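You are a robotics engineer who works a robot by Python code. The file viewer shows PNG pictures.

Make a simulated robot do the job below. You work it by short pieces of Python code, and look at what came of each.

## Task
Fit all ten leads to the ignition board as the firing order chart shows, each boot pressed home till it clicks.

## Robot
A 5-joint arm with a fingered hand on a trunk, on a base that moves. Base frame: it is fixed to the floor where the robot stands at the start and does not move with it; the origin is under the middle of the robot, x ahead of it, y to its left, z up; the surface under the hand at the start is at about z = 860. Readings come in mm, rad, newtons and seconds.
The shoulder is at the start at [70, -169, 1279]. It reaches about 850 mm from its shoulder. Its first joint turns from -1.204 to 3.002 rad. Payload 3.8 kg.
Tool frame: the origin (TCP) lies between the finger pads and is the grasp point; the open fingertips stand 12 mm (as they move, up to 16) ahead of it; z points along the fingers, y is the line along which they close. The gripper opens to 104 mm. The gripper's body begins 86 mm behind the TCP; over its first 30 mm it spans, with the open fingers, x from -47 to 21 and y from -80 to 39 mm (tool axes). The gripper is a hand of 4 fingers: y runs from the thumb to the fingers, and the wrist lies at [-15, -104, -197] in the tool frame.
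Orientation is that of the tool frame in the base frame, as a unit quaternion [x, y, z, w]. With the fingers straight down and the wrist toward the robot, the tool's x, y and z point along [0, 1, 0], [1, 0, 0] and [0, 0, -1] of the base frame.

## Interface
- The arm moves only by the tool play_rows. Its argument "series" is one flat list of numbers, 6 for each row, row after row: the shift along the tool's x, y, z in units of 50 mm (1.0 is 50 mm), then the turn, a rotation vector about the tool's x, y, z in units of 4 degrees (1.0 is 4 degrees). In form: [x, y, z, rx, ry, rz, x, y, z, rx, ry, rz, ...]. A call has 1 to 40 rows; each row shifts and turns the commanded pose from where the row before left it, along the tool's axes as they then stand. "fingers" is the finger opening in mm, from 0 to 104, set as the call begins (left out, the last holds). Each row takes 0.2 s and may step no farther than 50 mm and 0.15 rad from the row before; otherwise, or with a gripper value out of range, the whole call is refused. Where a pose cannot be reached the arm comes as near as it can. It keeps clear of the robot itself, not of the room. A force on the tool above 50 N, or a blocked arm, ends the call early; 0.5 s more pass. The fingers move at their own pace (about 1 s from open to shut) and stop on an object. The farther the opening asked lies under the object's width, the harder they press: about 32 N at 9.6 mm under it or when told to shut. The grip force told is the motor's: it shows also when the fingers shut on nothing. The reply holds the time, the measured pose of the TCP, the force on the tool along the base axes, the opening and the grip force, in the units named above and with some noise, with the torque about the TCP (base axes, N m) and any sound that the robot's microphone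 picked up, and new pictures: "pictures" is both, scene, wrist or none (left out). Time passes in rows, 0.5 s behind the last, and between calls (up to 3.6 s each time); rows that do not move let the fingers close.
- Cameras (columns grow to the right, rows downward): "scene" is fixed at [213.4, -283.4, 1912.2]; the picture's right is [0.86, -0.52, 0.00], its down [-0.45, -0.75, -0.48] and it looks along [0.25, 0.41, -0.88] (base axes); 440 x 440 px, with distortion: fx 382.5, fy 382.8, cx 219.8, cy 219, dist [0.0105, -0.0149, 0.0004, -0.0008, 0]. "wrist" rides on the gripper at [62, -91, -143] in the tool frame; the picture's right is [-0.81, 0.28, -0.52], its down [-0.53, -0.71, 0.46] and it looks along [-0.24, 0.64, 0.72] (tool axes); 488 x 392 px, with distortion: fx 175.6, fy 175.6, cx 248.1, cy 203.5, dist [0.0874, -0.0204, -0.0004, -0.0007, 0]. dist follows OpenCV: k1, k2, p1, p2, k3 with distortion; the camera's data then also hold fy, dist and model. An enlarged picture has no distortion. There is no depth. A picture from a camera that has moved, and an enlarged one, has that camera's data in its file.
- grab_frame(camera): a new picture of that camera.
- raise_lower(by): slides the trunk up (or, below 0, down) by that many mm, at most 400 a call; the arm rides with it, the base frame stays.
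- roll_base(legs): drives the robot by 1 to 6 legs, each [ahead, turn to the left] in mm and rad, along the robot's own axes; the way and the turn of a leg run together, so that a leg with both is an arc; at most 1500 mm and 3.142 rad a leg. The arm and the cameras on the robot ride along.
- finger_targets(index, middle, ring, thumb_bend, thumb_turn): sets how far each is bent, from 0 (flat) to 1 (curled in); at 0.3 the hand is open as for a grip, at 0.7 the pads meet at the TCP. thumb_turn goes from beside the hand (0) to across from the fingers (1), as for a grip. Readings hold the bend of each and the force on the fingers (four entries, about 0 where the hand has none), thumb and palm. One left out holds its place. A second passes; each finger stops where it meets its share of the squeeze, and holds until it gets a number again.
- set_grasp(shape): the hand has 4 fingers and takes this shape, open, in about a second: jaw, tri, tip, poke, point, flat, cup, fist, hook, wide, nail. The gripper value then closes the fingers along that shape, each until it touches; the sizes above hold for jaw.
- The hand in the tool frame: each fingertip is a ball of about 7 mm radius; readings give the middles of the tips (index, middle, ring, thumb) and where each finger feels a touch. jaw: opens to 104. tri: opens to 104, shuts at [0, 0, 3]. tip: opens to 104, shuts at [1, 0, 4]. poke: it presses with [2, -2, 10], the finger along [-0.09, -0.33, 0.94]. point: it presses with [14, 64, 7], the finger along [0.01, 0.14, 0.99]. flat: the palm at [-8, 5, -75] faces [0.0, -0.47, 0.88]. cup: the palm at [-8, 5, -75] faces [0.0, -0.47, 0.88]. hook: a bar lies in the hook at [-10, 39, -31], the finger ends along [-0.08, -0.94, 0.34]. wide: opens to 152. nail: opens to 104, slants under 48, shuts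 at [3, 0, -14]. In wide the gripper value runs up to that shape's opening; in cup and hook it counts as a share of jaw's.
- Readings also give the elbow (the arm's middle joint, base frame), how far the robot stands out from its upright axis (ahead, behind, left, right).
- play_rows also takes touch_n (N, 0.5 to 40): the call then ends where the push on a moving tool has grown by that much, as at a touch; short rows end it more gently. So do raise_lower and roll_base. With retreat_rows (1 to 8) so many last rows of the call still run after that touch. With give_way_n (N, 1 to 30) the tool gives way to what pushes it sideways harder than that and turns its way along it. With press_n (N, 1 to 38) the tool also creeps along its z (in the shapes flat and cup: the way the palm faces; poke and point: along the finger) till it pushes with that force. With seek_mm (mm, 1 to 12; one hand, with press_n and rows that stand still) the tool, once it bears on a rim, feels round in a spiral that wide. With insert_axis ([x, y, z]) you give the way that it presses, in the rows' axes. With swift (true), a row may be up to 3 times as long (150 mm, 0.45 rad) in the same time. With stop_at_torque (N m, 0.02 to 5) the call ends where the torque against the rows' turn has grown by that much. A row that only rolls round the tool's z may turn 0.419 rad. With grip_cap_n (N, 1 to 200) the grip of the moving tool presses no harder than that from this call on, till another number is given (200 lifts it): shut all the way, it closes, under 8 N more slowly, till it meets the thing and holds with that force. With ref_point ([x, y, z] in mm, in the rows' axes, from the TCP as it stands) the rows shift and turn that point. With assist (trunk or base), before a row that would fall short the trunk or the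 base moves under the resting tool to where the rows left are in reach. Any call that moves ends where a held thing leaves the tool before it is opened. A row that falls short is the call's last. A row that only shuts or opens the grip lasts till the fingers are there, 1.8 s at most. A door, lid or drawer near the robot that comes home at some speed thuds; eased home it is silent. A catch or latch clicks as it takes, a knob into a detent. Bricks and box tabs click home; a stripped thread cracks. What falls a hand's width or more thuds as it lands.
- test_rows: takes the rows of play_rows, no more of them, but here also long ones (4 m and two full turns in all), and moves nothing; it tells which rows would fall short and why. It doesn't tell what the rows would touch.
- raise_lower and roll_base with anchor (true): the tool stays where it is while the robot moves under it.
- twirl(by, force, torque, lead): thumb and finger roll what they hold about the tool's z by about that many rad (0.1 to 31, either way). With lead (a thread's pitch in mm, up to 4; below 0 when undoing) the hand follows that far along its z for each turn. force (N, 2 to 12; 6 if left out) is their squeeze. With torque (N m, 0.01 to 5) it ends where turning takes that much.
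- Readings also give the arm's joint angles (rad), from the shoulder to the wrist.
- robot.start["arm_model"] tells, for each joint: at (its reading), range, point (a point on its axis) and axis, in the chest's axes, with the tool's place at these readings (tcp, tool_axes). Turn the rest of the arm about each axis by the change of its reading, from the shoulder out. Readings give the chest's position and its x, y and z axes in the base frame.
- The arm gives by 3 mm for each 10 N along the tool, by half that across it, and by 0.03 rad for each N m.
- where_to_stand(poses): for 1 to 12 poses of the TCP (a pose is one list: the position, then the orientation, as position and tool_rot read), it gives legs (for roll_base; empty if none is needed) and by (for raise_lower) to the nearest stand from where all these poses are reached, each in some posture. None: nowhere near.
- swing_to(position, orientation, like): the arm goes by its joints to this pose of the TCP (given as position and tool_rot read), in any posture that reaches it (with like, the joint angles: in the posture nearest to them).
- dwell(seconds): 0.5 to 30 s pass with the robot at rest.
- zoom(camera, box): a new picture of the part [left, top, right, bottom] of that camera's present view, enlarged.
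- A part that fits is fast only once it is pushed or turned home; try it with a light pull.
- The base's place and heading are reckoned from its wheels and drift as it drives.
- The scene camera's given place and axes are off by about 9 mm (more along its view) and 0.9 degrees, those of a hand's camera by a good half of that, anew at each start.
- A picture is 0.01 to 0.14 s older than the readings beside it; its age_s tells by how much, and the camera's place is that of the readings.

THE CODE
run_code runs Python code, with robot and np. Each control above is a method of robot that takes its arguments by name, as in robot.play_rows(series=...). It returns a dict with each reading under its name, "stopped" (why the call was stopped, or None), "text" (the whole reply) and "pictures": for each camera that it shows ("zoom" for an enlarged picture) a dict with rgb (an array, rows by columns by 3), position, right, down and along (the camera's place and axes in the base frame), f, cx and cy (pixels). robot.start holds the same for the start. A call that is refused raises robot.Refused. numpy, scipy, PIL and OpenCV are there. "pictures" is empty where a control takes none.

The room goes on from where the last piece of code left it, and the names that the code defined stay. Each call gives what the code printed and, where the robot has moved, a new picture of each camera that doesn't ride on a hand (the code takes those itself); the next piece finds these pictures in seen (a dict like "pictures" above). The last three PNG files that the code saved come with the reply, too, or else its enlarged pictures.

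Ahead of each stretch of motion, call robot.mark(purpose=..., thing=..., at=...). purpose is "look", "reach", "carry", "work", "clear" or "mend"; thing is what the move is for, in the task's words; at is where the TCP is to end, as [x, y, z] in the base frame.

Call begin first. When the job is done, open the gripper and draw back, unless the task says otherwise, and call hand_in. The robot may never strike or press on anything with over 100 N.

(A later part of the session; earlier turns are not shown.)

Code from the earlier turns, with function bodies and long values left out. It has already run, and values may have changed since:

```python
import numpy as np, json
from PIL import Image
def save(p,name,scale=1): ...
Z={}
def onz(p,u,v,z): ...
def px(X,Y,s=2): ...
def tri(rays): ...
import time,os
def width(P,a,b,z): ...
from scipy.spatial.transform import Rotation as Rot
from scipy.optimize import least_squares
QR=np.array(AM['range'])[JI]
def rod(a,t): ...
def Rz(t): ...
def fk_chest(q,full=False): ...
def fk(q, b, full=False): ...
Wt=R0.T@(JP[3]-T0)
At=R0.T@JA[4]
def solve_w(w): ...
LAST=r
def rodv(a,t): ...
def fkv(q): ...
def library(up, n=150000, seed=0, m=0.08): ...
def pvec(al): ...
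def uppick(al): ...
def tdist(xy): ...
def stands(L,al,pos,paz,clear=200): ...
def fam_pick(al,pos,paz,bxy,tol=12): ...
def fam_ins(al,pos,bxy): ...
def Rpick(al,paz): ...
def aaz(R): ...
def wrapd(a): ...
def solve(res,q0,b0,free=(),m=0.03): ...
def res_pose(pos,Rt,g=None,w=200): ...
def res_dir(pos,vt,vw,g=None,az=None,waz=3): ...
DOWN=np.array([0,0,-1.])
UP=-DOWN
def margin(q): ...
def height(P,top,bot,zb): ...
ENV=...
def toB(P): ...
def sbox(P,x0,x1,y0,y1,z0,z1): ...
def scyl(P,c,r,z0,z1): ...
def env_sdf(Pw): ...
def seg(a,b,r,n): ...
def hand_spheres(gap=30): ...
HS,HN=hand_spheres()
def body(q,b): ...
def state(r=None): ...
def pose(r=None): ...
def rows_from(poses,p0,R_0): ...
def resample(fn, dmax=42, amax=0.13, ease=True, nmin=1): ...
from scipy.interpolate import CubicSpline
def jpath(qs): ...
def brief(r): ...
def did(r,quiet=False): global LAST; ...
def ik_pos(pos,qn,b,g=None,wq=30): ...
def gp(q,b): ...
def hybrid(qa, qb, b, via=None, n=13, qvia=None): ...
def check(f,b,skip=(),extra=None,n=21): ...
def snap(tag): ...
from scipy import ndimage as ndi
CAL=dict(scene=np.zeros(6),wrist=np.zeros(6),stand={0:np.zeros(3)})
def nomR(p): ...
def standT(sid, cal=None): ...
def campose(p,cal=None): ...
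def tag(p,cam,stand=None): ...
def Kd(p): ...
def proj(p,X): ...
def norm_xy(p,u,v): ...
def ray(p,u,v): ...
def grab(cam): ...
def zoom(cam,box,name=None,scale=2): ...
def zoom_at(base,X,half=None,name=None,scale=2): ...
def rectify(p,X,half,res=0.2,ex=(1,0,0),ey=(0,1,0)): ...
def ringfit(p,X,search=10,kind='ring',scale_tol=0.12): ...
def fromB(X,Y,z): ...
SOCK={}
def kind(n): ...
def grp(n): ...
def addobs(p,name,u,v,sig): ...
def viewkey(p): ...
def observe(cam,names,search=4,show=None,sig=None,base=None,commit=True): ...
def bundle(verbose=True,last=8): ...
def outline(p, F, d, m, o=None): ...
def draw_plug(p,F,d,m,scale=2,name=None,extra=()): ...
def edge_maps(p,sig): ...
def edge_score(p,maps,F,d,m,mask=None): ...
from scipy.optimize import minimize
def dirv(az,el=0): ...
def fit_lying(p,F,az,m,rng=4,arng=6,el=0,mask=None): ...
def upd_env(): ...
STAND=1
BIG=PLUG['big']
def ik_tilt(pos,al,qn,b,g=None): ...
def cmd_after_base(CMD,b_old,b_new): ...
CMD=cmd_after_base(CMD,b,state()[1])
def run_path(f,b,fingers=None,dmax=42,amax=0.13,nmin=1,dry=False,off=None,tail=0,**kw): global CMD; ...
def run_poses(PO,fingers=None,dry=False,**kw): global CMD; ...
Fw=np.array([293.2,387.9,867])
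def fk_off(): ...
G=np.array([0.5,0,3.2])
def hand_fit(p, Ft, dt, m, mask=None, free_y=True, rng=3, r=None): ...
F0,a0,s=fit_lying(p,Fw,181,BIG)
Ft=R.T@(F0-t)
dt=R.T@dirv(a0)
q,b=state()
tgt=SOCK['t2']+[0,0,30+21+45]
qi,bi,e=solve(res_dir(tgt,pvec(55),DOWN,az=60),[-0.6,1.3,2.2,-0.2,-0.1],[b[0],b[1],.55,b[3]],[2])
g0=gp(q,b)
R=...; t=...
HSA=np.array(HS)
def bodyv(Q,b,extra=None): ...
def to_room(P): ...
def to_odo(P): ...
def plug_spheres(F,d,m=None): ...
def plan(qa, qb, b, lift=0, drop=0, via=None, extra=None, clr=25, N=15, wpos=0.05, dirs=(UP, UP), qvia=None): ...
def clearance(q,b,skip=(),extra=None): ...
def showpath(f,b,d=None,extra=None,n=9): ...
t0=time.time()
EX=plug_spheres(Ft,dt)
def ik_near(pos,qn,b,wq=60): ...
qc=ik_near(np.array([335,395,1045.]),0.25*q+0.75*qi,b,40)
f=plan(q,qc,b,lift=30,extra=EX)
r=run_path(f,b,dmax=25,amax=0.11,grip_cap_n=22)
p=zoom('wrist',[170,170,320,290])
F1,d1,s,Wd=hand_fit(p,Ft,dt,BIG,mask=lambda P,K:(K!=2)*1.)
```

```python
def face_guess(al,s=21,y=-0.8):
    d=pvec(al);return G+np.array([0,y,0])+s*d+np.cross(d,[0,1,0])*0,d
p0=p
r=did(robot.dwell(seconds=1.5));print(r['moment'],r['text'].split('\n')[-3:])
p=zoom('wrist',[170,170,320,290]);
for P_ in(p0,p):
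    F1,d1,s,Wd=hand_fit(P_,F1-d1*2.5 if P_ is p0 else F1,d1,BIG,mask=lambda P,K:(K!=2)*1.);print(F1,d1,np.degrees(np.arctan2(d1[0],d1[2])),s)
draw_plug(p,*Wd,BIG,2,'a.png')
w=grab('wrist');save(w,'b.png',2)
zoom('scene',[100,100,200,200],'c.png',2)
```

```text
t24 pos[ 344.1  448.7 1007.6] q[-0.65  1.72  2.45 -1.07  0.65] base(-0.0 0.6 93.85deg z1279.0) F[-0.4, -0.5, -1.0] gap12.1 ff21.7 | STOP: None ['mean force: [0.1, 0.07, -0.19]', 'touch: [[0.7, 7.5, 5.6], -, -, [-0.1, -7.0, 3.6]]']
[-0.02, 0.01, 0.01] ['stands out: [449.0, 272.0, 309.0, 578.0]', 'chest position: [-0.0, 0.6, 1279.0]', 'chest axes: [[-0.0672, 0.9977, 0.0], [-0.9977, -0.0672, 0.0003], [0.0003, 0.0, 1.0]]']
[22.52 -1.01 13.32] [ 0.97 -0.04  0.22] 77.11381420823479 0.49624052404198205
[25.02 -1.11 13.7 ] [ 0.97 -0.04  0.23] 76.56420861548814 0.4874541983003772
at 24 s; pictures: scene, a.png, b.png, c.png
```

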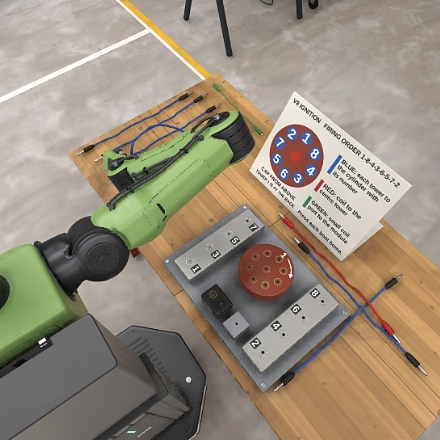

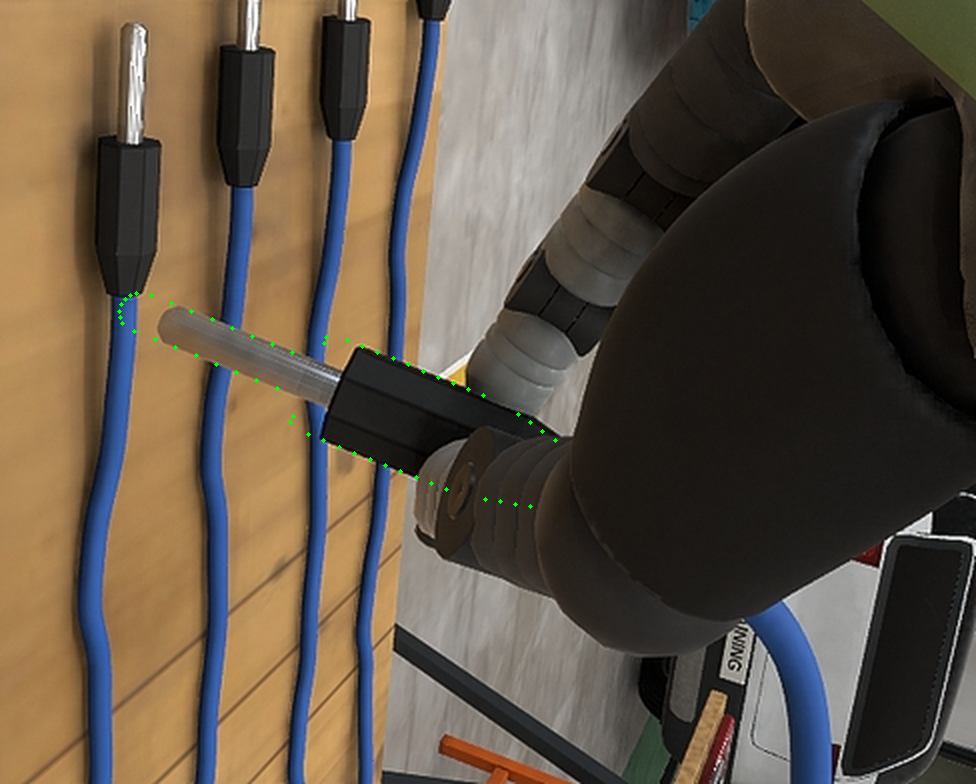

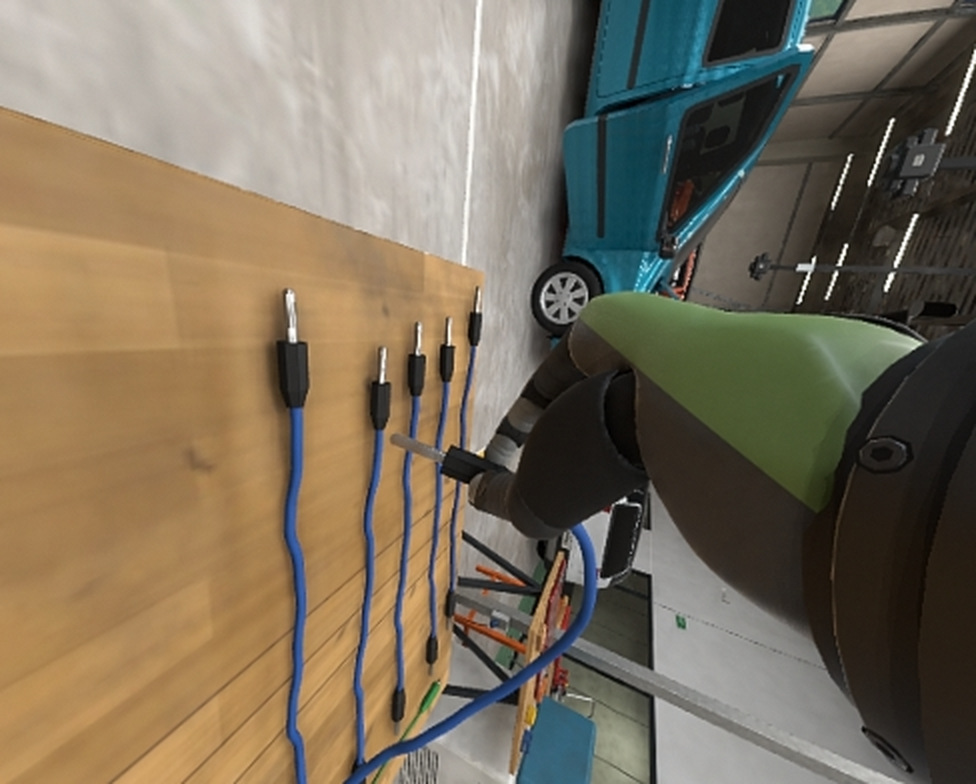

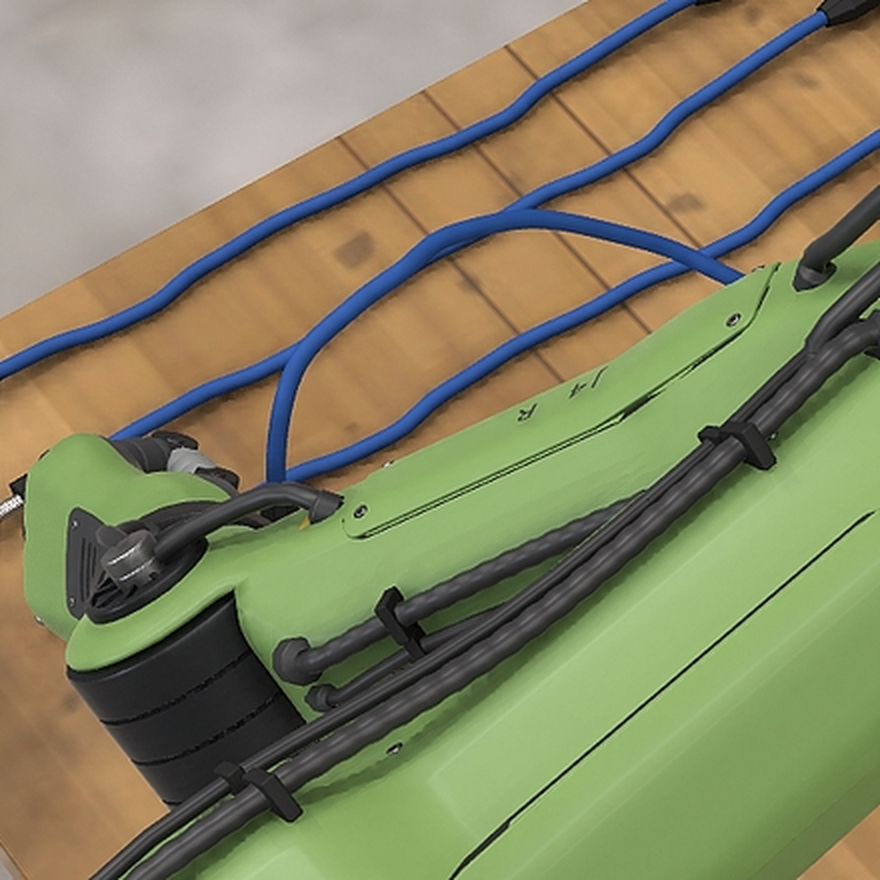

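```python
pA=zoom('wrist',[185,195,285,275])
r=did(robot.play_rows(series=[0]*12,grip_cap_n=40));print(r['finger forces'],r['fingertips'],r['bend'])
pB=zoom('wrist',[185,195,285,275])
a=pA['rgb'].astype(float);b_=pB['rgb'].astype(float)
gam=lambda x:(255*(x/255)**0.6).astype(np.uint8)
Image.fromarray(np.vstack([np.hstack([gam(a),gam(b_)]),np.hstack([np.clip(np.abs(a-b_)*4,0,255).astype(np.uint8)]*2)])).save('a.png')
```

```text
t25 pos[ 344.1  448.7 1007.6] q[-0.65  1.72  2.45 -1.07  0.65] base(-0.0 0.6 93.85deg z1279.0) F[-0.1, 1.2, -0.9] gap10.1 ff32.2 | STOP: None ['mean force: [0.17, -0.17, -0.23]', 'touch: [[1.1, 8.4, 4.6], -, -, [0.2, -6.2, 4.1]]', "joints allow a turn about the tool's z of: [0.0, 0.0]"]
[23.5, 0.1, 0.0, 0.0, 23.1, 0.0] [[0.3, 10.2, 3.0], [-9.2, -1.7, -59.0], [-25.1, -3.5, -66.0], [0.9, -10.5, 1.6]] [0.67, 1.0, 1.0, 0.66, 1.0]
at 25 s; pictures: scene, a.png
```

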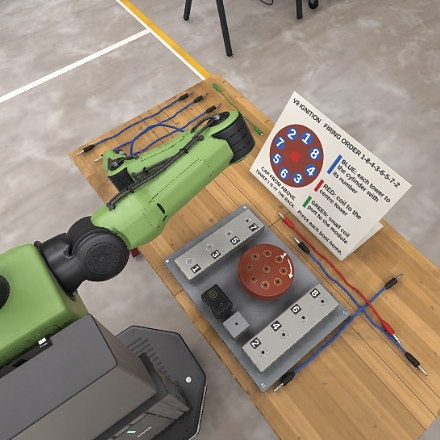

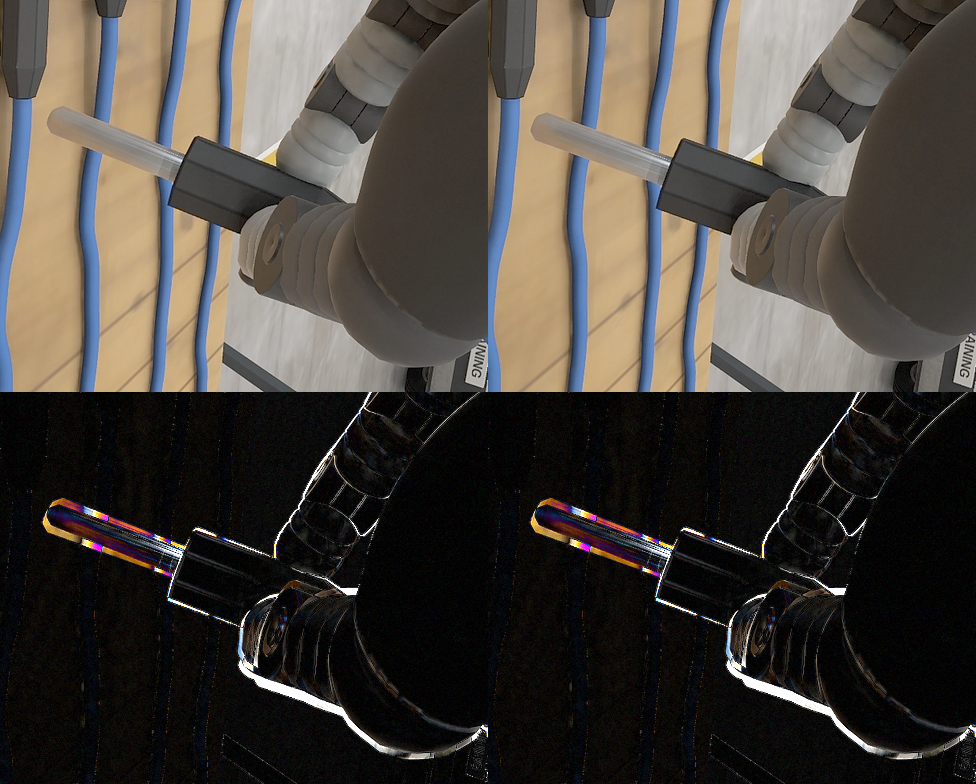

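```python
def edge_score(p,maps,F,d,m,mask=None):
    P,N,K=outline(p,F,d,m);uv=proj(p,np.vstack([P,P+N*0.5,[F,F+d]]));a=uv[:len(P)];nn=uv[len(P):-2]-a
    ax=uv[-1]-uv[-2];ax/=np.linalg.norm(ax);side=K<2
    nn[side]-=np.outer(nn[side]@ax,ax);nn/=np.linalg.norm(nn,axis=1)[:,None]+1e-9
    g=np.stack([ndi.map_coordinates(maps[0][...,c],[a[:,1],a[:,0]],order=1)*nn[:,0]+ndi.map_coordinates(maps[1][...,c],[a[:,1],a[:,0]],order=1)*nn[:,1] for c in range(3)],1)
    mag=np.linalg.norm(g,axis=1)
    if m.get('dark',True): mag=np.where((K!=0)&(K!=3),np.maximum(g.sum(1)/1.73,0),mag)
    s=np.sqrt(np.minimum(mag,0.25)+1e-3);w=np.array([.8,1,1,1.5,3])[K]
    if mask is not None: w=w*mask(P,K)
    return (s*w).sum()/w.sum()
def hand_fit(p,Ft,dt,m,mask='held',rng=3,arng=18,r=None):
    t,R=pose(r);B,o=standT(p['stand']);t=B@t+o;R=B@R
    if isinstance(mask,str):
        def mask(P,K):
            w=(K!=2)*1.;i=np.where(K==1)[0];w[i[5:10]]=0;w[i[15:20]]=0;return w
    e1=np.cross([0,1,0],dt);e1/=np.linalg.norm(e1);piv=Ft-21*dt
    def un(x):
        d=dt*np.cos(x[2]/30)+e1*np.sin(x[2]/30);return piv+d*x[0]+e1*x[1]+21*d,d
    W=lambda F,d:(R@F+t,R@d)
    mmpx=p['f']/185;maps=edge_maps(p,1.0*mmpx);g=np.arange(-rng,rng+.1,1.5)
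    c=sorted([(edge_score(p,maps,*W(*un((a,b_,u))),m,mask),a,b_,u) for a in np.arange(-rng-3,rng+3.1,1.5) for b_ in g for u in np.arange(-arng,arng+.1,2.5)*np.pi/6])[::-1]
    m2=[edge_maps(p,max(sg*mmpx,0.9)) for sg in(0.7,0.3)];best=None
    for cc in c[:4]:
        x=np.array(cc[1:])
        for sg,mp in zip((0.7,0.3),m2):
            rr=minimize(lambda x:-edge_score(p,mp,*W(*un(x)),m,mask),x,method='Nelder-Mead',options=dict(xatol=.03,fatol=1e-4,initial_simplex=x+np.r_[np.zeros((1,3)),sg*np.eye(3)]));x=rr.x
        if best is None or rr.fun<best[0]: best=(rr.fun,x)
    F,d=un(best[1]);return F,d,-best[0],W(F,d)
def describe(F,d):
    e1=np.cross([0,1,0],d);return 'alpha %.1f  grip %.1f from face, axis %.1f out, y %.1f'%(np.degrees(np.arctan2(d[0],d[2])),(F-G)@d,-(F-G)@e1*np.sign(d[0]),F[1])
F1,d1,s,Wd=hand_fit(pB,np.array([20,-1,13.]),np.array([0.97,-0.04,0.22])/np.linalg.norm([0.97,-0.04,0.22]),BIG);print(describe(F1,d1),s)
q,b=state();EX=plug_spheres(F1,d1)
tp=F1+30*d1
qi,bi,e=solve(res_dir(SOCK['t2']+[0,0,-30],d1,DOWN,g=tp,az=45),[-0.6,1.3,2.2,-0.2,-0.1],[b[0],b[1],.55,b[3]],[2]);print('home',qi,np.degrees(bi[2]),e,clearance(qi,bi,('tip',)))
qc,e=solve(res_dir(SOCK['t2']+[0,0,85],pvec(48),DOWN),qi,bi)[::2];print(qc,e,gp(qc,b),aaz(fk(qc,bi)[1]))
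f=plan(q,qc,b,extra=EX);showpath(f,b,d1,EX,5)
print([clearance(qc,[b[0],b[1],h,b[3]],(),EX) for h in np.linspace(b[2],bi[2],6)])
```

```text
alpha 72.4  grip 21.4 from face, axis 3.8 out, y -1.0 0.4468945168729883
home [-0.47  0.72  2.28 -0.38 -0.71] 32.56500272871373 5.233496788522247e-06 (10.7, 'cam', 'mod')
[-0.54  1.75  2.39 -0.47  0.46] 1.0182245971806454e-05 [ 243.    480.21 1031.86] 56.00792396892455
0.00 [ 345.  449. 1005.] [-0.2  -0.34 -0.92] [-0.65  1.72  2.45 -1.07  0.65] (96.6, 'plug', 'table')
0.25 [ 318.  461. 1009.] [-0.18 -0.37 -0.91] [-0.62  1.73  2.44 -0.92  0.6 ] (100.8, 'plug', 'table')
0.50 [ 292.  470. 1015.] [-0.15 -0.39 -0.91] [-0.59  1.74  2.43 -0.78  0.55] (106.8, 'plug', 'table')
0.75 [ 267.  476. 1023.] [-0.12 -0.4  -0.91] [-0.57  1.75  2.41 -0.63  0.51] (114.2, 'plug', 'table')
1.00 [ 243.  480. 1032.] [-0.09 -0.4  -0.91] [-0.54  1.75  2.39 -0.47  0.46] (123.2, 'plug', 'table')
[(123.2, 'plug', 'table'), (123.2, 'plug', 'table'), (123.2, 'plug', 'table'), (86.9, 'plug', 'bankL'), (61.3, 'plug', 'bankL'), (36.4, 'plug', 'cap')]
at 25 s; pictures: none, as the robot has not moved
```

```python
def stroke(sock,d,tp,b,qn,hs=(40,0,-30)):
    out=[]
    for h in hs[::-1]:
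        qn,_,e=solve(res_dir(sock+[0,0,h],d,DOWN,g=tp),qn,b);out.append((qn,e,aaz(fk(qn,b)[1])))
    return out[::-1]
for z in(1279,1360):
  for hd in(18,22,26,29,32,36):
    bb=np.array([0,0.5,np.radians(hd),z]);o=stroke(SOCK['t2'],d1,tp,bb,[-0.3,0.2,2.2,-0.6,-1.0])
    print(z,hd,' | '.join('%s a%.0f e%.0f'%(np.round(x[0],2),x[2],x[1]) for x in(o[0],o[2])),clearance(o[2][0],bb,('tip',)))
```

```text
1279 18 [-0.1  -0.31  2.39 -0.94 -1.67] a20 e0 | [-0.21 -0.28  2.21 -0.65 -1.63] a18 e0 (8.1, 'cam', 'coil')
1279 22 [-0.12 -0.12  2.43 -0.96 -1.47] a23 e0 | [-0.23 -0.11  2.25 -0.67 -1.46] a22 e0 (8.1, 'cam', 'coil')
1279 26 [-0.16  0.1   2.47 -0.96 -1.25] a26 e0 | [-0.28  0.09  2.29 -0.66 -1.26] a26 e0 (8.1, 'cam', 'coil')
1279 29 [-0.21  0.31  2.48 -0.92 -1.04] a29 e3 | [-0.33  0.28  2.31 -0.62 -1.08] a31 e0 (8.1, 'cam', 'coil')
1279 32 [-0.36  0.79  2.48 -0.72 -0.6 ] a40 e2 | [-0.43  0.59  2.3  -0.48 -0.81] a40 e0 (10.7, 'cam', 'mod')
1279 36 [-0.35  0.9   2.48 -0.83 -0.47] a40 e24 | [-0.51  0.9   2.26 -0.35 -0.57] a52 e21 (11.4, 'thumb', 'cap')
1360 18 [-0.22 -0.28  2.18 -0.61 -1.63] a18 e0 | [-0.25 -0.22  1.96 -0.36 -1.57] a18 e0 (8.1, 'cam', 'coil')
1360 22 [-0.24 -0.11  2.22 -0.63 -1.45] a22 e0 | [-0.28 -0.08  2.   -0.37 -1.43] a22 e0 (8.1, 'cam', 'coil')
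1360 26 [-0.29  0.09  2.26 -0.62 -1.26] a26 e0 | [-0.32  0.07  2.03 -0.36 -1.28] a26 e0 (8.1, 'cam', 'coil')
1360 29 [-0.34  0.27  2.28 -0.58 -1.09] a31 e0 | [-0.37  0.2   2.05 -0.33 -1.16] a31 e0 (8.1, 'cam', 'coil')
1360 32 [-0.43  0.55  2.27 -0.45 -0.84] a39 e0 | [-0.43  0.36  2.06 -0.27 -1.01] a37 e0 (10.7, 'cam', 'mod')
1360 36 [-0.63  1.25  1.91  0.47 -0.45] a81 e0 | [-0.53  0.64  2.01 -0.06 -0.79] a49 e0 (10.9, 'cam', 'mod')
at 25 s; pictures: none, as the robot has not moved
```

```python
def trunk(by,**kw):
    global CMD
    b0=state()[1];r=did(robot.raise_lower(by=float(by),**kw));CMD=cmd_after_base(CMD,b0,state()[1]);return r
def drive(legs,**kw):
    global CMD,STAND
    b0=state()[1];r=did(robot.roll_base(legs=[[float(a),float(t)] for a,t in legs],**kw));CMD=cmd_after_base(CMD,b0,state()[1])
    CAL['stand'][STAND+1]=CAL['stand'][STAND].copy();STAND+=1;return r
def turn_to(hd):
    return drive([[0,np.radians(wrapd(hd-np.degrees(state()[1][2])))]])
r=trunk(60)
q,b=state();bi=np.array([b[0],b[1],np.radians(27),b[3]])
qc,e=solve(res_dir(SOCK['t2']+[0,0,85],pvec(50),DOWN),[-0.3,0.15,2.26,-0.6,-1.2],bi)[::2];print(qc,e,gp(qc,b),aaz(fk(qc,bi)[1]))
f=plan(q,qc,b,extra=EX,wpos=0.1);showpath(f,b,d1,EX,6)
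r=run_path(f,b,dmax=30,amax=0.11)
p=zoom('wrist',[185,185,305,281]);F1,d1,s,Wd=hand_fit(p,F1,d1,BIG);print(describe(F1,d1),s);draw_plug(p,*Wd,BIG,1,'a.png')
```

```text
t26 pos[ 344.3  447.1 1066.4] q[-0.64  1.71  2.45 -1.07  0.64] base(2.2 2.5 93.85deg z1338.1) F[0.1, -0.9, -0.4] gap9.4 ff31.7 | STOP: None ['touch: [[1.5, 8.3, 4.8], -, -, [0.0, -6.0, 4.2]]']
[-0.04  0.13  2.37 -1.3  -0.95] 3.341993697481942e-06 [ 198.42  500.65 1031.86] 22.761439889798332
0.00 [ 347.  450. 1064.] [-0.2  -0.34 -0.92] [-0.64  1.71  2.45 -1.07  0.64] (155.0, 'plug', 'table')
0.20 [ 322.  454. 1060.] [-0.32 -0.24 -0.92] [-0.48  1.27  2.47 -1.03  0.31] (151.2, 'plug', 'table')
0.40 [ 292.  465. 1054.] [-0.4  -0.16 -0.91] [-0.35  0.89  2.46 -1.03 -0.  ] (112.9, 'elbow', 'cap')
0.60 [ 262.  478. 1047.] [-0.4  -0.13 -0.91] [-0.24  0.58  2.44 -1.08 -0.31] (65.6, 'elbow', 'bankL')
0.80 [ 232.  490. 1039.] [-0.35 -0.19 -0.92] [-0.14  0.33  2.41 -1.18 -0.63] (40.2, 'upper', 'bankL')
1.00 [ 198.  501. 1032.] [-0.24 -0.3  -0.92] [-0.04  0.13  2.37 -1.3  -0.95] (58.7, 'elbow', 'bankL')
t29 pos[ 218.4  490.4 1040.1] q[-0.09  0.25  2.4  -1.24 -0.77] base(1.9 0.1 93.85deg z1338.4) F[-0.2, -0.3, -0.1] gap0.1 ff18.1 | STOP: stopped in row 8: the held thing left the tool; the commanded pose is now the measured one ["joints allow a turn about the tool's z of: [0.0, 0.0]", 'heard: thud', 'stopped in row 8: the held thing left the tool; the commanded pose is now the measured one']
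   rows 8 err [21.48 -8.74  5.8 ] [ 0.28 -0.05  5.61]
alpha 80.2  grip 22.4 from face, axis 10.0 out, y -1.1 0.21027738818516167
at 29 s; pictures: scene, a.png
```

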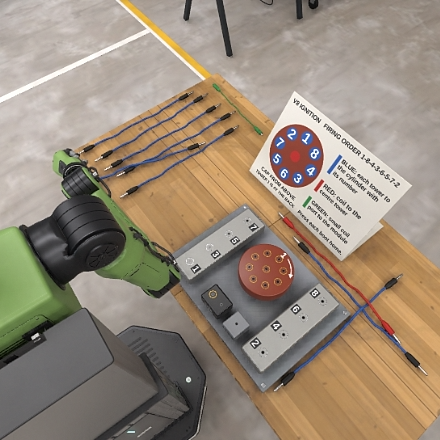

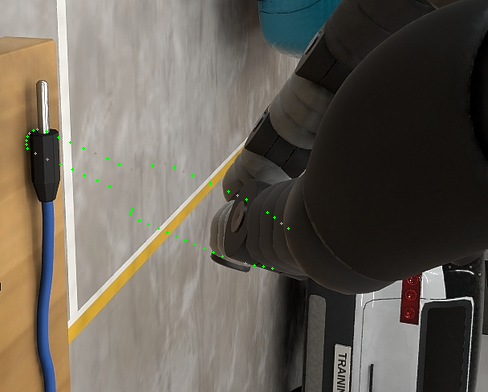

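```python
zoom('scene',[70,70,270,270],'a.png',2)
zoom('scene',[85,120,165,200],'b.png',2)
w=grab('wrist');save(w,'c.png',2);print(LAST['fingertips'],LAST['bend'])
```

```text
[[1.7, 8.0, 5.0], [-9.1, -4.5, -47.7], [-25.4, -7.7, -54.3], [-0.5, -4.9, 2.7]] [0.67, 0.93, 0.95, 0.7, 1.0]
at 29 s; pictures: a.png, b.png, c.png
```

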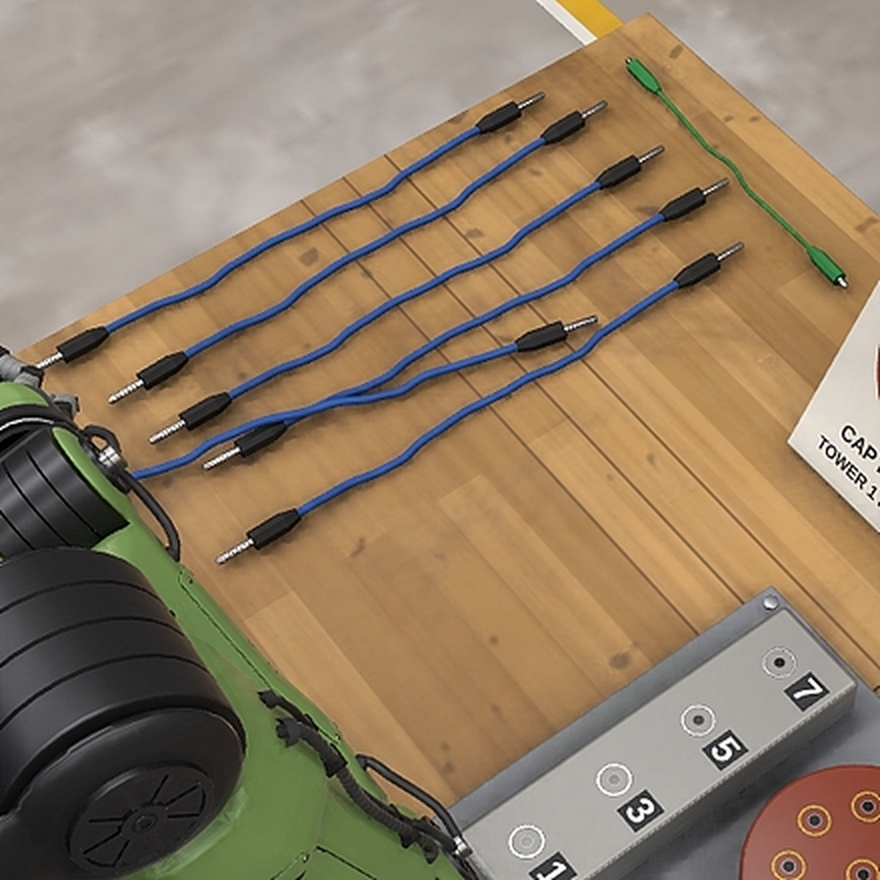

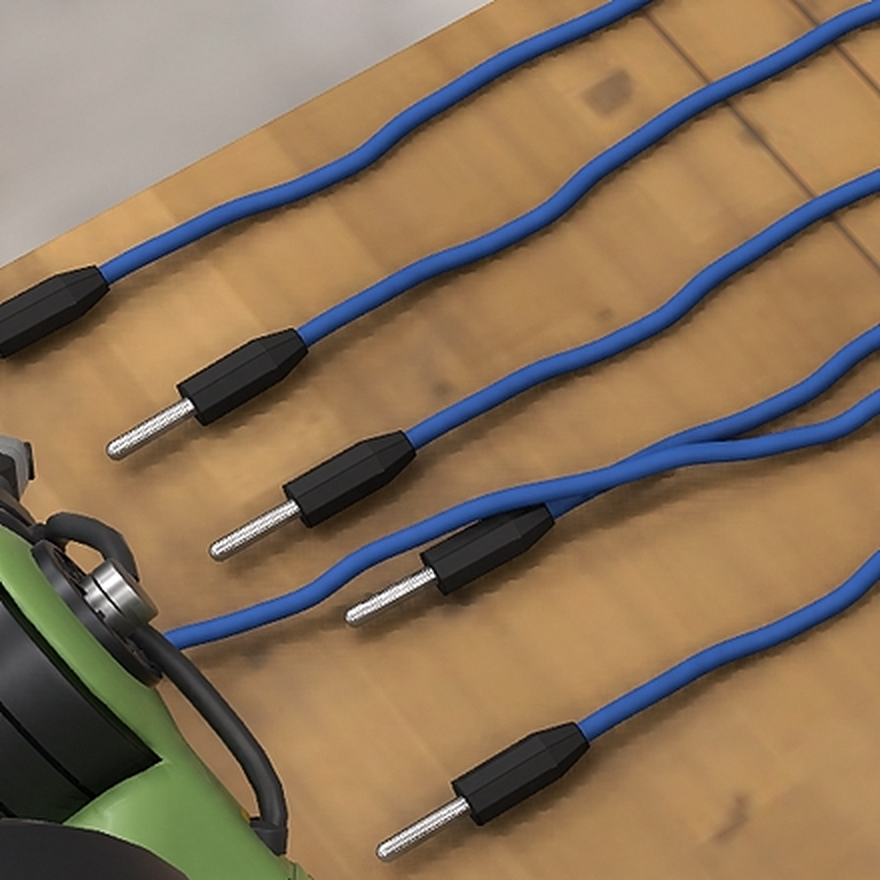

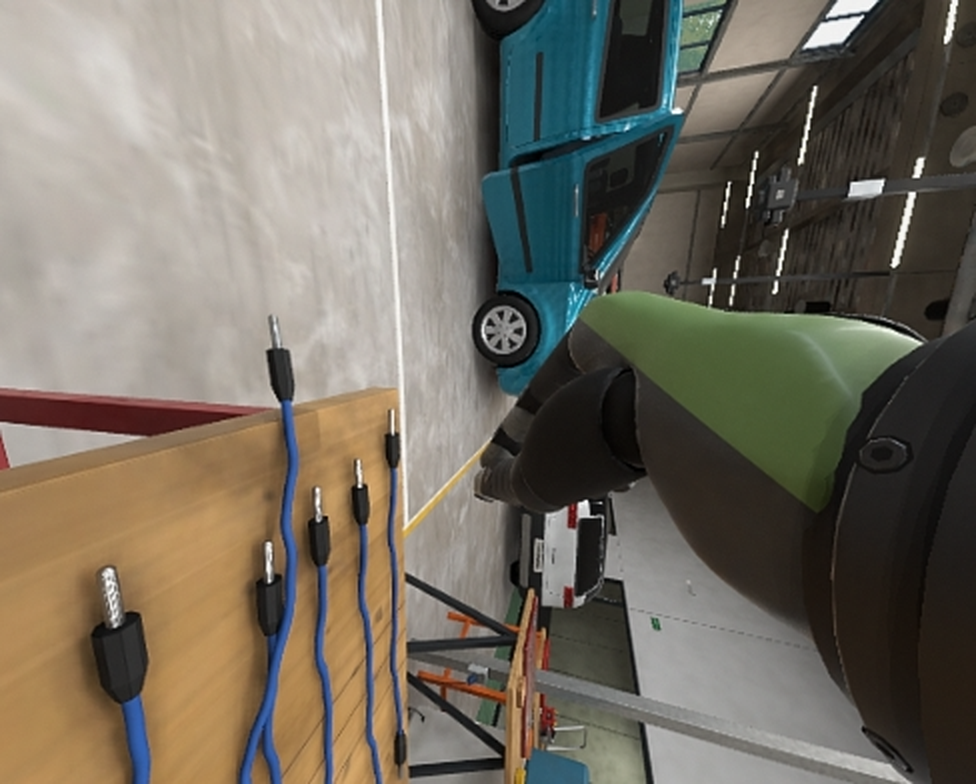

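```python
def fit_free(views,F,az,el,m,rng=4,masks=None,fixz=False,zprior=None,arng=6):
    # plug pose from one or more pictures
    d0=dirv(az);n0=np.cross(UP,d0);masks=masks or[None]*len(views)
    un=lambda x:(F+d0*x[0]+n0*x[1]+UP*x[3],dirv(az+x[2]*2,el+x[4]*2))
    mm=[p['f']/((F-campose(p)[0])@campose(p)[1][:,2]) for p in views]
    def sc(x,maps): return np.mean([edge_score(p,mp,*un(x),m,mk) for p,mp,mk in zip(views,maps,masks)])-(0 if zprior is None else 0.002*((x[3]/zprior)**2+(x[4]/zprior)**2))
    maps=[edge_maps(p,max(1.0*k,1)) for p,k in zip(views,mm)];g=np.arange(-rng,rng+.1,1.33)
    x=np.array(max([(sc((a,b_,t,0,0),maps),a,b_,t,0,0) for a in g for b_ in g for t in np.arange(-arng,arng+.1,3)/2])[1:],float)
    for sg in(0.8,0.5,0.3):
        maps=[edge_maps(p,max(sg*k,0.9)) for p,k in zip(views,mm)]
        r=minimize(lambda x:-sc(x,maps),x,method='Nelder-Mead',options=dict(xatol=.03,fatol=1e-5,initial_simplex=x+np.r_[np.zeros((1,5)),2*sg*np.eye(5)]));x=r.x
    return un(x)[0],az+x[2]*2,el+x[4]*2,-r.fun
F=onz(w,*px(277,350),866);tip=onz(w,*px(273,316),866);print(F,tip)
p=zoom_at(w,F,41);az0=np.degrees(np.arctan2(*(tip-F)[1::-1]))
Fa,aza,s=fit_lying(p,F,az0,BIG,rng=6,arng=12);print(Fa,aza,s);draw_plug(p,Fa,dirv(aza),BIG,2,'a.png');PV=[p]
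robot.mark(purpose='mend',thing='dropped blue lead, overhanging boot',at=(Fa-18*dirv(aza)).round(0).tolist())
r=did(robot.set_grasp(shape='tri'));print(r['fingertips'],r['bend']);CMD=pose()
q,b=state()
for al in(74,):
  for z in(1279,1338,1400):
    for q00 in([-0.8,1.2,1.8,0,1.6],[-0.2,0.3,1.8,-0.8,0.6]):
        qg,bg,e=solve(res_pose(Fa-18*dirv(aza),Rpick(al,aza)),q00,[b[0],b[1],b[2],z],[2]);print(al,z,qg,np.degrees(bg[2]).round(1),round(e,1))
```

```text
[162.41 540.64 866.  ] [139.28 538.19 866.  ]
[162.09 541.53 866.  ] -171.7982755552369 0.3009640208706368
t30 pos[ 218.5  491.  1040.3] q[-0.09  0.25  2.4  -1.24 -0.77] base(-0.5 1.4 93.85deg z1339.3) F[-0.3, 0.3, -0.2] gap95.6 ff0.1 | STOP: None 
[[7.6, 53.3, 4.8], [-10.1, 53.1, 4.9], [-25.4, -7.7, -54.3], [0.6, -50.7, 5.2]] [0.34, 0.35, 0.95, 0.34, 0.98]
74 1279 [-0.87  1.63  1.92 -0.33  2.06] 117.2 0.0
74 1279 [ 0.44 -0.37  1.46 -1.41 -0.35] 66.1 32.4
74 1338 [-0.86  1.34  1.77 -0.27  1.87] 124.5 0.0
74 1338 [-0.86  1.34  1.77 -0.27  1.87] 124.5 0.0
74 1400 [-0.81  1.08  1.57 -0.17  1.7 ] 131.5 0.0
74 1400 [-0.81  1.08  1.57 -0.17  1.7 ] 131.5 0.0
at 30 s; pictures: scene, a.png
```

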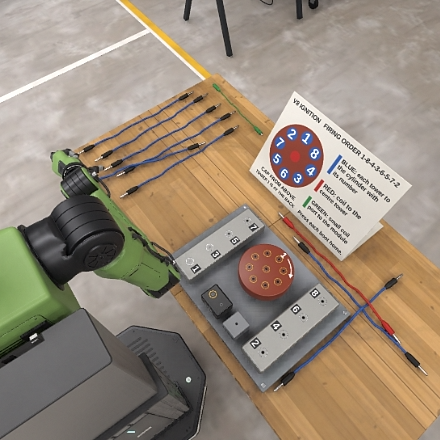

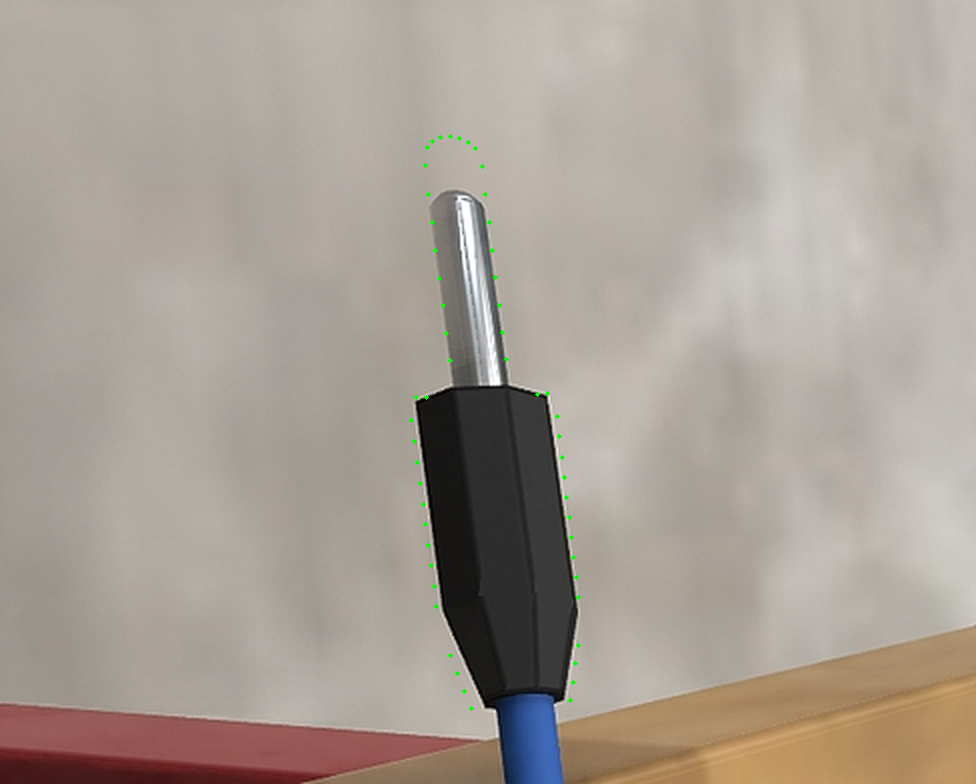

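```python
def fit_single(p,F,d,m,mask=None,depths=(0,),tilts=(0,),rng=3,views=(),prior=None):
    # full pose; first a coarse search, sliding along the sight line
    o,R=campose(p);v=(F-o)/np.linalg.norm(F-o);n=np.cross(d,v);n/=np.linalg.norm(n);e=np.cross(v,n);w_=np.cross(n,d)
    def un(x):
        dd=d+n*np.tan(x[3]/30);dd=Rot.from_rotvec(n*x[4]/12).apply(dd/np.linalg.norm(dd))
        return F+e*x[0]+n*x[1]+v*x[2]*5,dd
    V=[(p,mask)]+list(views);mm=[q['f']/((F-campose(q)[0])@campose(q)[1][:,2]) for q,_ in V]
    def sc(x,maps): return np.mean([edge_score(q,mp,*un(x),m,mk) for (q,mk),mp in zip(V,maps)])-(0 if prior is None else prior(*un(x)))
    M=[[edge_maps(q,max(sg*k,0.9)) for (q,_),k in zip(V,mm)] for sg in(1.0,0.55,0.3)]
    g=np.arange(-rng,rng+.1,1.5)
    c=sorted([(sc((a,b_,dp/5,t,np.radians(tl)*12),M[0]),a,b_,dp/5,t,np.radians(tl)*12) for a in g for b_ in g for dp in depths for tl in tilts for t in(-2,0,2)])[::-1];best=None
    for cc in c[:3]:
        x=np.array(cc[1:],float)
        for sg,mp in zip((1,.55,.3),M):
            r=minimize(lambda x:-sc(x,mp),x,method='Nelder-Mead',options=dict(xatol=.04,fatol=1e-4,maxfev=300,initial_simplex=x+np.r_[np.zeros((1,5)),1.5*sg*np.eye(5)]));x=r.x
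        if best is None or r.fun<best[0]: best=(r.fun,x)
    return *un(best[1]),-best[0]
def azel(d): return np.degrees(np.arctan2(d[1],d[0])),np.degrees(np.arcsin(d[2]))
t0=time.time();Fa,da,s=fit_single(p,Fa,dirv(aza),BIG,depths=(0,12,24,36),tilts=(-30,-15,0,15,30));print(Fa,azel(da),s,time.time()-t0,'rear',Fa-41*da,toB(Fa-41*da))
draw_plug(p,Fa,da,BIG,2,'a.png')
```

```text
[162.58 557.7  849.87] (np.float64(169.7423574595676), np.float64(-18.40309584020539)) 0.4732606652459136 1.4823541641235352 rear [200.86 550.77 862.82] [[-193.04  604.25  862.82]]
at 30 s; pictures: a.png
```

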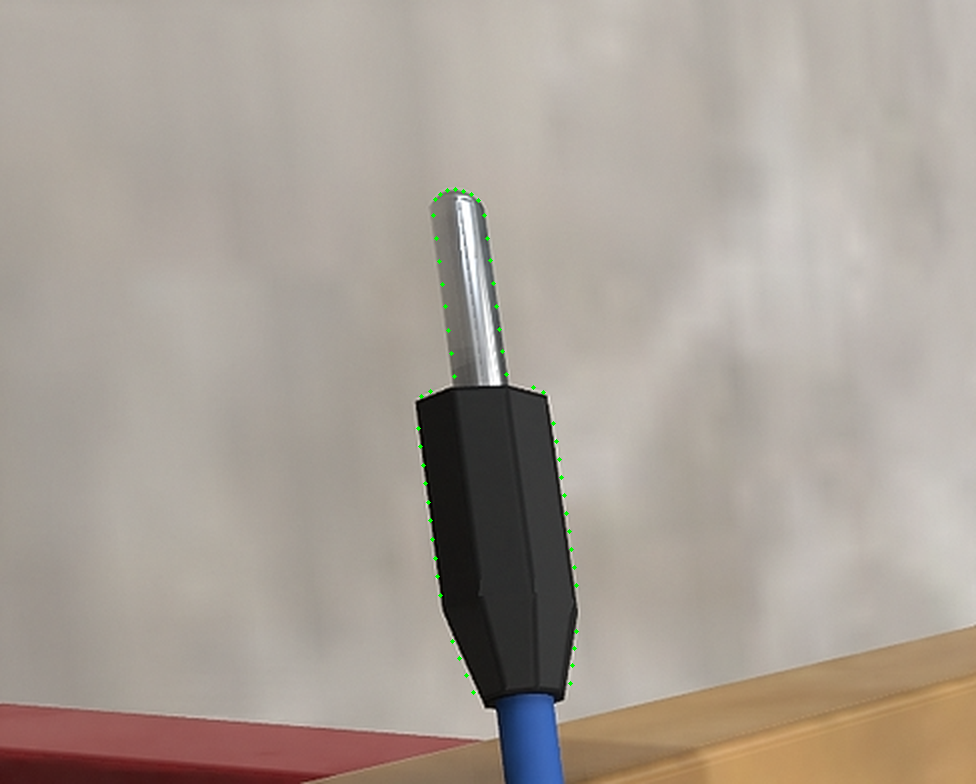

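```python
BIG['rb']=7.35
G=np.array([-0.8,0,4.0])
def Rgrasp(al,d,roll=0):
    n=np.cross(UP,d);n/=np.linalg.norm(n);u=np.cross(d,n);u=Rot.from_rotvec(d*np.radians(roll)).apply(u)
    pt=pvec(al);ut=uppick(al)
    return np.c_[d,u,np.cross(d,u)]@np.c_[pt,ut,np.cross(pt,ut)].T
def hand_spheres(gap=30):
    h=gap/2+7;s=[];nm=[]
    def add(n,l): s.extend(l);nm.extend([n]*len(l))
    add('tip',[np.r_[7.5,h,4.5,7],np.r_[-9.5,h,4.5,7],np.r_[0.2,-h,4,7]])
    for x0,x1 in((8,12),(-10,-12)): add('finger',seg((x0,h+9,-8),((x0+x1)/2,34+h*.3,-28),8,3)+seg(((x0+x1)/2,34+h*.3,-28),(x1,27,-61),9.5,3))
    add('thumb',seg((1,-h-9,-8),(4,-34-h*.5,-42),9,4)+seg((4,-34-h*.5,-42),(5,-35,-85),15,3))
    add('curl',seg((-30,13,-28),(-26,-8,-38),8.5,3)+seg((-30,13,-28),(-35,25,-63),9,3))
    for x in(5,-12,-29): add('palm',seg((x,20,-68),(x,-50,-118),18,4))
    add('cuff',seg(Wt,Wt+At*85,36,3))
    add('cam',[np.r_[62,-91,-143,19],np.r_[35,-85,-145,12]])
    return np.array(s),nm
HS,HN=hand_spheres();HSA=np.array(HS)
q,b=state();gpos=Fa-18*da
print('table edge',toB(onz(w,*px(100,460),860)),toB(onz(w,*px(380,392),860)))
for al in(68,74,80):
  for q00 in([-0.8,1.2,1.8,0,1.6],[-0.2,0.3,1.8,-0.8,0.6]):
    qg,_,e=solve(res_dir(gpos,pvec(al),da),q00,b);R=fk(qg,b)[1];print(al,qg,round(e,1),'y',R[:,1],'a',round(aaz(R)),clearance(qg,b))
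for z in(1279,1339):
    qg,bg,e=solve(res_pose(gpos,Rgrasp(74,da)),[-0.3,0.5,1.8,-0.8,0.9],[b[0],b[1],b[2],z],[2]);print(z,qg,np.degrees(bg[2]).round(1),round(e,1))
```

```text
table edge [[-184.78  502.59  860.  ]] [[-181.06  729.67  860.  ]]
68 [-0.06  0.15  1.72 -0.61  0.21] 0.9 y [0.03 0.92 0.4 ] a 89 (-0.8, 'tip', 'table')
68 [-0.06  0.15  1.72 -0.61  0.21] 0.9 y [0.03 0.92 0.4 ] a 89 (-0.8, 'tip', 'table')
74 [-0.11  0.14  1.29  0.52 -0.05] 0.0 y [-0.2   0.48  0.85] a 96 (-32.1, 'wrist', 'table')
74 [ 0.67  0.11  0.94 -1.7   0.36] 0.0 y [ 0.34  0.69 -0.63] a -44 (-17.2, 'finger', 'table')
80 [ 0.01  0.11  0.93  0.99 -0.18] 0.0 y [-0.27  0.26  0.93] a 96 (-36.7, 'wrist', 'table')
80 [ 0.89  0.11  0.48 -1.62  0.32] 13.7 y [ 0.32  0.58 -0.75] a -76 (-21.6, 'finger', 'table')
1279 [ 0.14  0.27  1.89 -1.44  0.39] 100.2 0.0
1339 [ 0.05  0.32  1.77 -1.25  0.48] 103.7 0.0
at 30 s; pictures: none, as the robot has not moved
```

```python
_old=env_sdf
def env_sdf(Pw):
    o=_old(Pw);o['table']=sbox(toB(Pw),-185,460,-680,765,825,ENV['table']);return o
print(min(clearance(q,[b[0],b[1],h,b[3]]) for h in np.linspace(b[2],bg[2],5)))
r=turn_to(104.2)
q,b=state()
Rg=Rgrasp(74,da)
qp,_,e=solve(res_dir(gpos+[0,0,42],Rg.T@UP,UP),qg,b);print(qp,e)
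f=plan(q,qp,b,drop=15);showpath(f,b,None,None,5)
r=run_path(f,b,fingers=36);print(r['fingertips'])
w=grab('wrist');p2=zoom_at(w,Fa,55)
F2,d2,s=fit_single(p2,Fa,da,BIG,depths=(-6,0,6),tilts=(-8,0,8),rng=4.5);print(F2,azel(d2),s)
draw_plug(p2,F2,d2,BIG,2,'a.png')
zoom('scene',[60,130,140,210],'b.png',1)
```

```text
(46.3, 'elbow', 'bankL')
t33 pos[ 127.2  522.5 1039. ] q[-0.09  0.25  2.4  -1.24 -0.77] base(-0.2 1.4 104.06deg z1339.2) F[0.3, -0.2, -0.2] gap94.9 ff0.0 | STOP: None 
[ 0.08  0.35  1.88 -1.41  0.53] 6.545651281056952e-07
0.00 [ 129.  525. 1039.]  [-0.09  0.25  2.4  -1.24 -0.77] (53.0, 'elbow', 'bankL')
0.25 [143. 538. 998.]  [-0.02  0.3   2.26 -1.34 -0.29] (55.1, 'elbow', 'bankL')
0.50 [159. 547. 960.]  [ 0.04  0.33  2.11 -1.41  0.11] (60.7, 'upper', 'bankL')
0.75 [174. 553. 926.]  [ 0.08  0.35  1.97 -1.45  0.41] (62.9, 'tip', 'table')
1.00 [179. 555. 898.]  [ 0.08  0.35  1.88 -1.41  0.53] (32.6, 'tip', 'table')
t36 pos[178.7 555.1 900.9] q[ 0.08  0.35  1.88 -1.41  0.54] base(-0.8 1.6 104.02deg z1339.3) F[0.8, -0.4, 0.3] gap36.2 ff0.0 | STOP: None ["joints allow a turn about the tool's z of: [0.0, 0.0]"]
   rows 12 err [ 0.25  0.22 -0.62] [0.09 0.2  0.04]
[[8.1, 24.2, 4.2], [-9.0, 25.1, 3.6], [-25.4, -7.7, -54.3], [0.4, -25.7, 2.9]]
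[164.18 557.96 849.48] (np.float64(169.5020933909315), np.float64(-21.02756091444854)) 0.39342219520992217
at 36 s; pictures: scene, a.png, b.png
```

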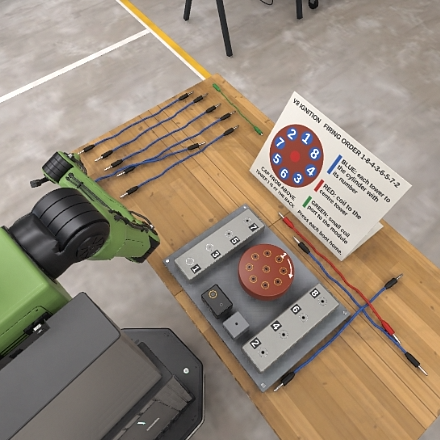

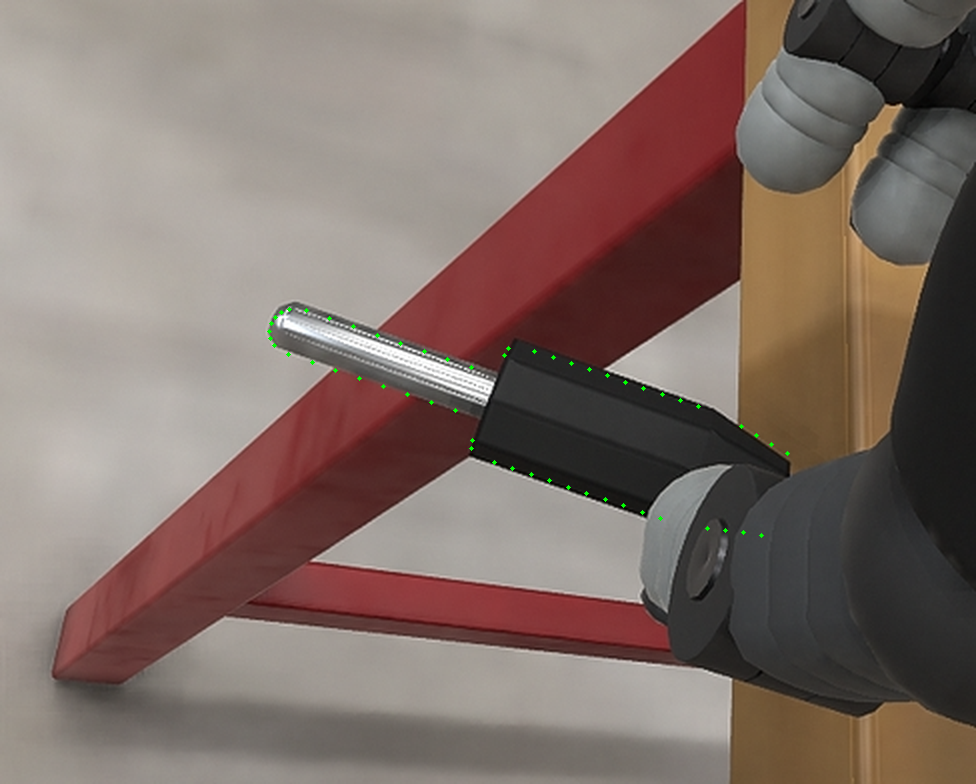

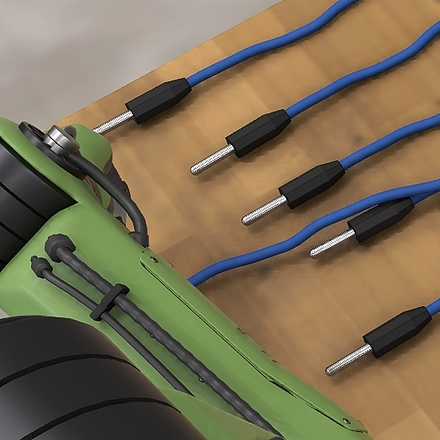

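```python
BIG.update(pin=30.5,st=29.,rb=7.5)
def mk_front(P,K):
    w=(K!=2)*1.;i=np.where(K==1)[0];w[i[7:10]]=0;w[i[17:20]]=0;return w
F2,d2,s=fit_single(p2,F2,d2,BIG,mask=mk_front,views=[(PV[0],None)],rng=1.5);print(F2,azel(d2),s)
gpos=F2-18.5*d2;Rg=Rgrasp(74,d2);gpos=gpos+Rg[:,2]*0.7
q,b=state();PO=[];qq=q
for h in(30,16,6,0):
    qq,_,e=solve(res_dir(gpos+[0,0,h],Rg.T@UP,UP),qq,b);PO.append(fk(qq,b))
print('yaw/rot error',np.degrees(Rot.from_matrix(Rg.T@PO[-1][1]).as_rotvec()),clearance(qq,b))
r=run_poses(PO)
p3=zoom('wrist',[185,185,305,281]);F3,d3,s=fit_single(p3,F2,d2,BIG,mask=mk_front,views=[(PV[0],None),(p2,mk_front)],rng=1.5);print(F3,azel(d3),s)
t,R=pose();print(describe(R.T@(F3-t),R.T@d3),R.T@d3);draw_plug(p3,F3,d3,BIG,2,'a.png')
```

```text
[163.66 557.27 850.71] (np.float64(167.94109791523886), np.float64(-19.986695315473266)) 0.3715173879800593
yaw/rot error [-0.26  0.   -3.72] (6.3, 'tip', 'table')
t38 pos[178.9 553.8 860.9] q[ 0.04  0.33  1.77 -1.25  0.44] base(-0.7 1.5 104.02deg z1339.3) F[-1.4, -0.4, 0.4] gap36.2 ff0.1 | STOP: None ["joints allow a turn about the tool's z of: [0.0, 0.0]"]
   rows 4 err [-0.75  0.02  0.63] [ 0.28  0.06 -0.19]
[163.38 554.99 852.08] (np.float64(162.68970721197678), np.float64(-25.039104749248914)) 0.31345422668102924
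alpha 68.6  grip 16.8 from face, axis -2.6 out, y -1.0 [0.92 0.15 0.36]
at 38 s; pictures: scene, a.png
```

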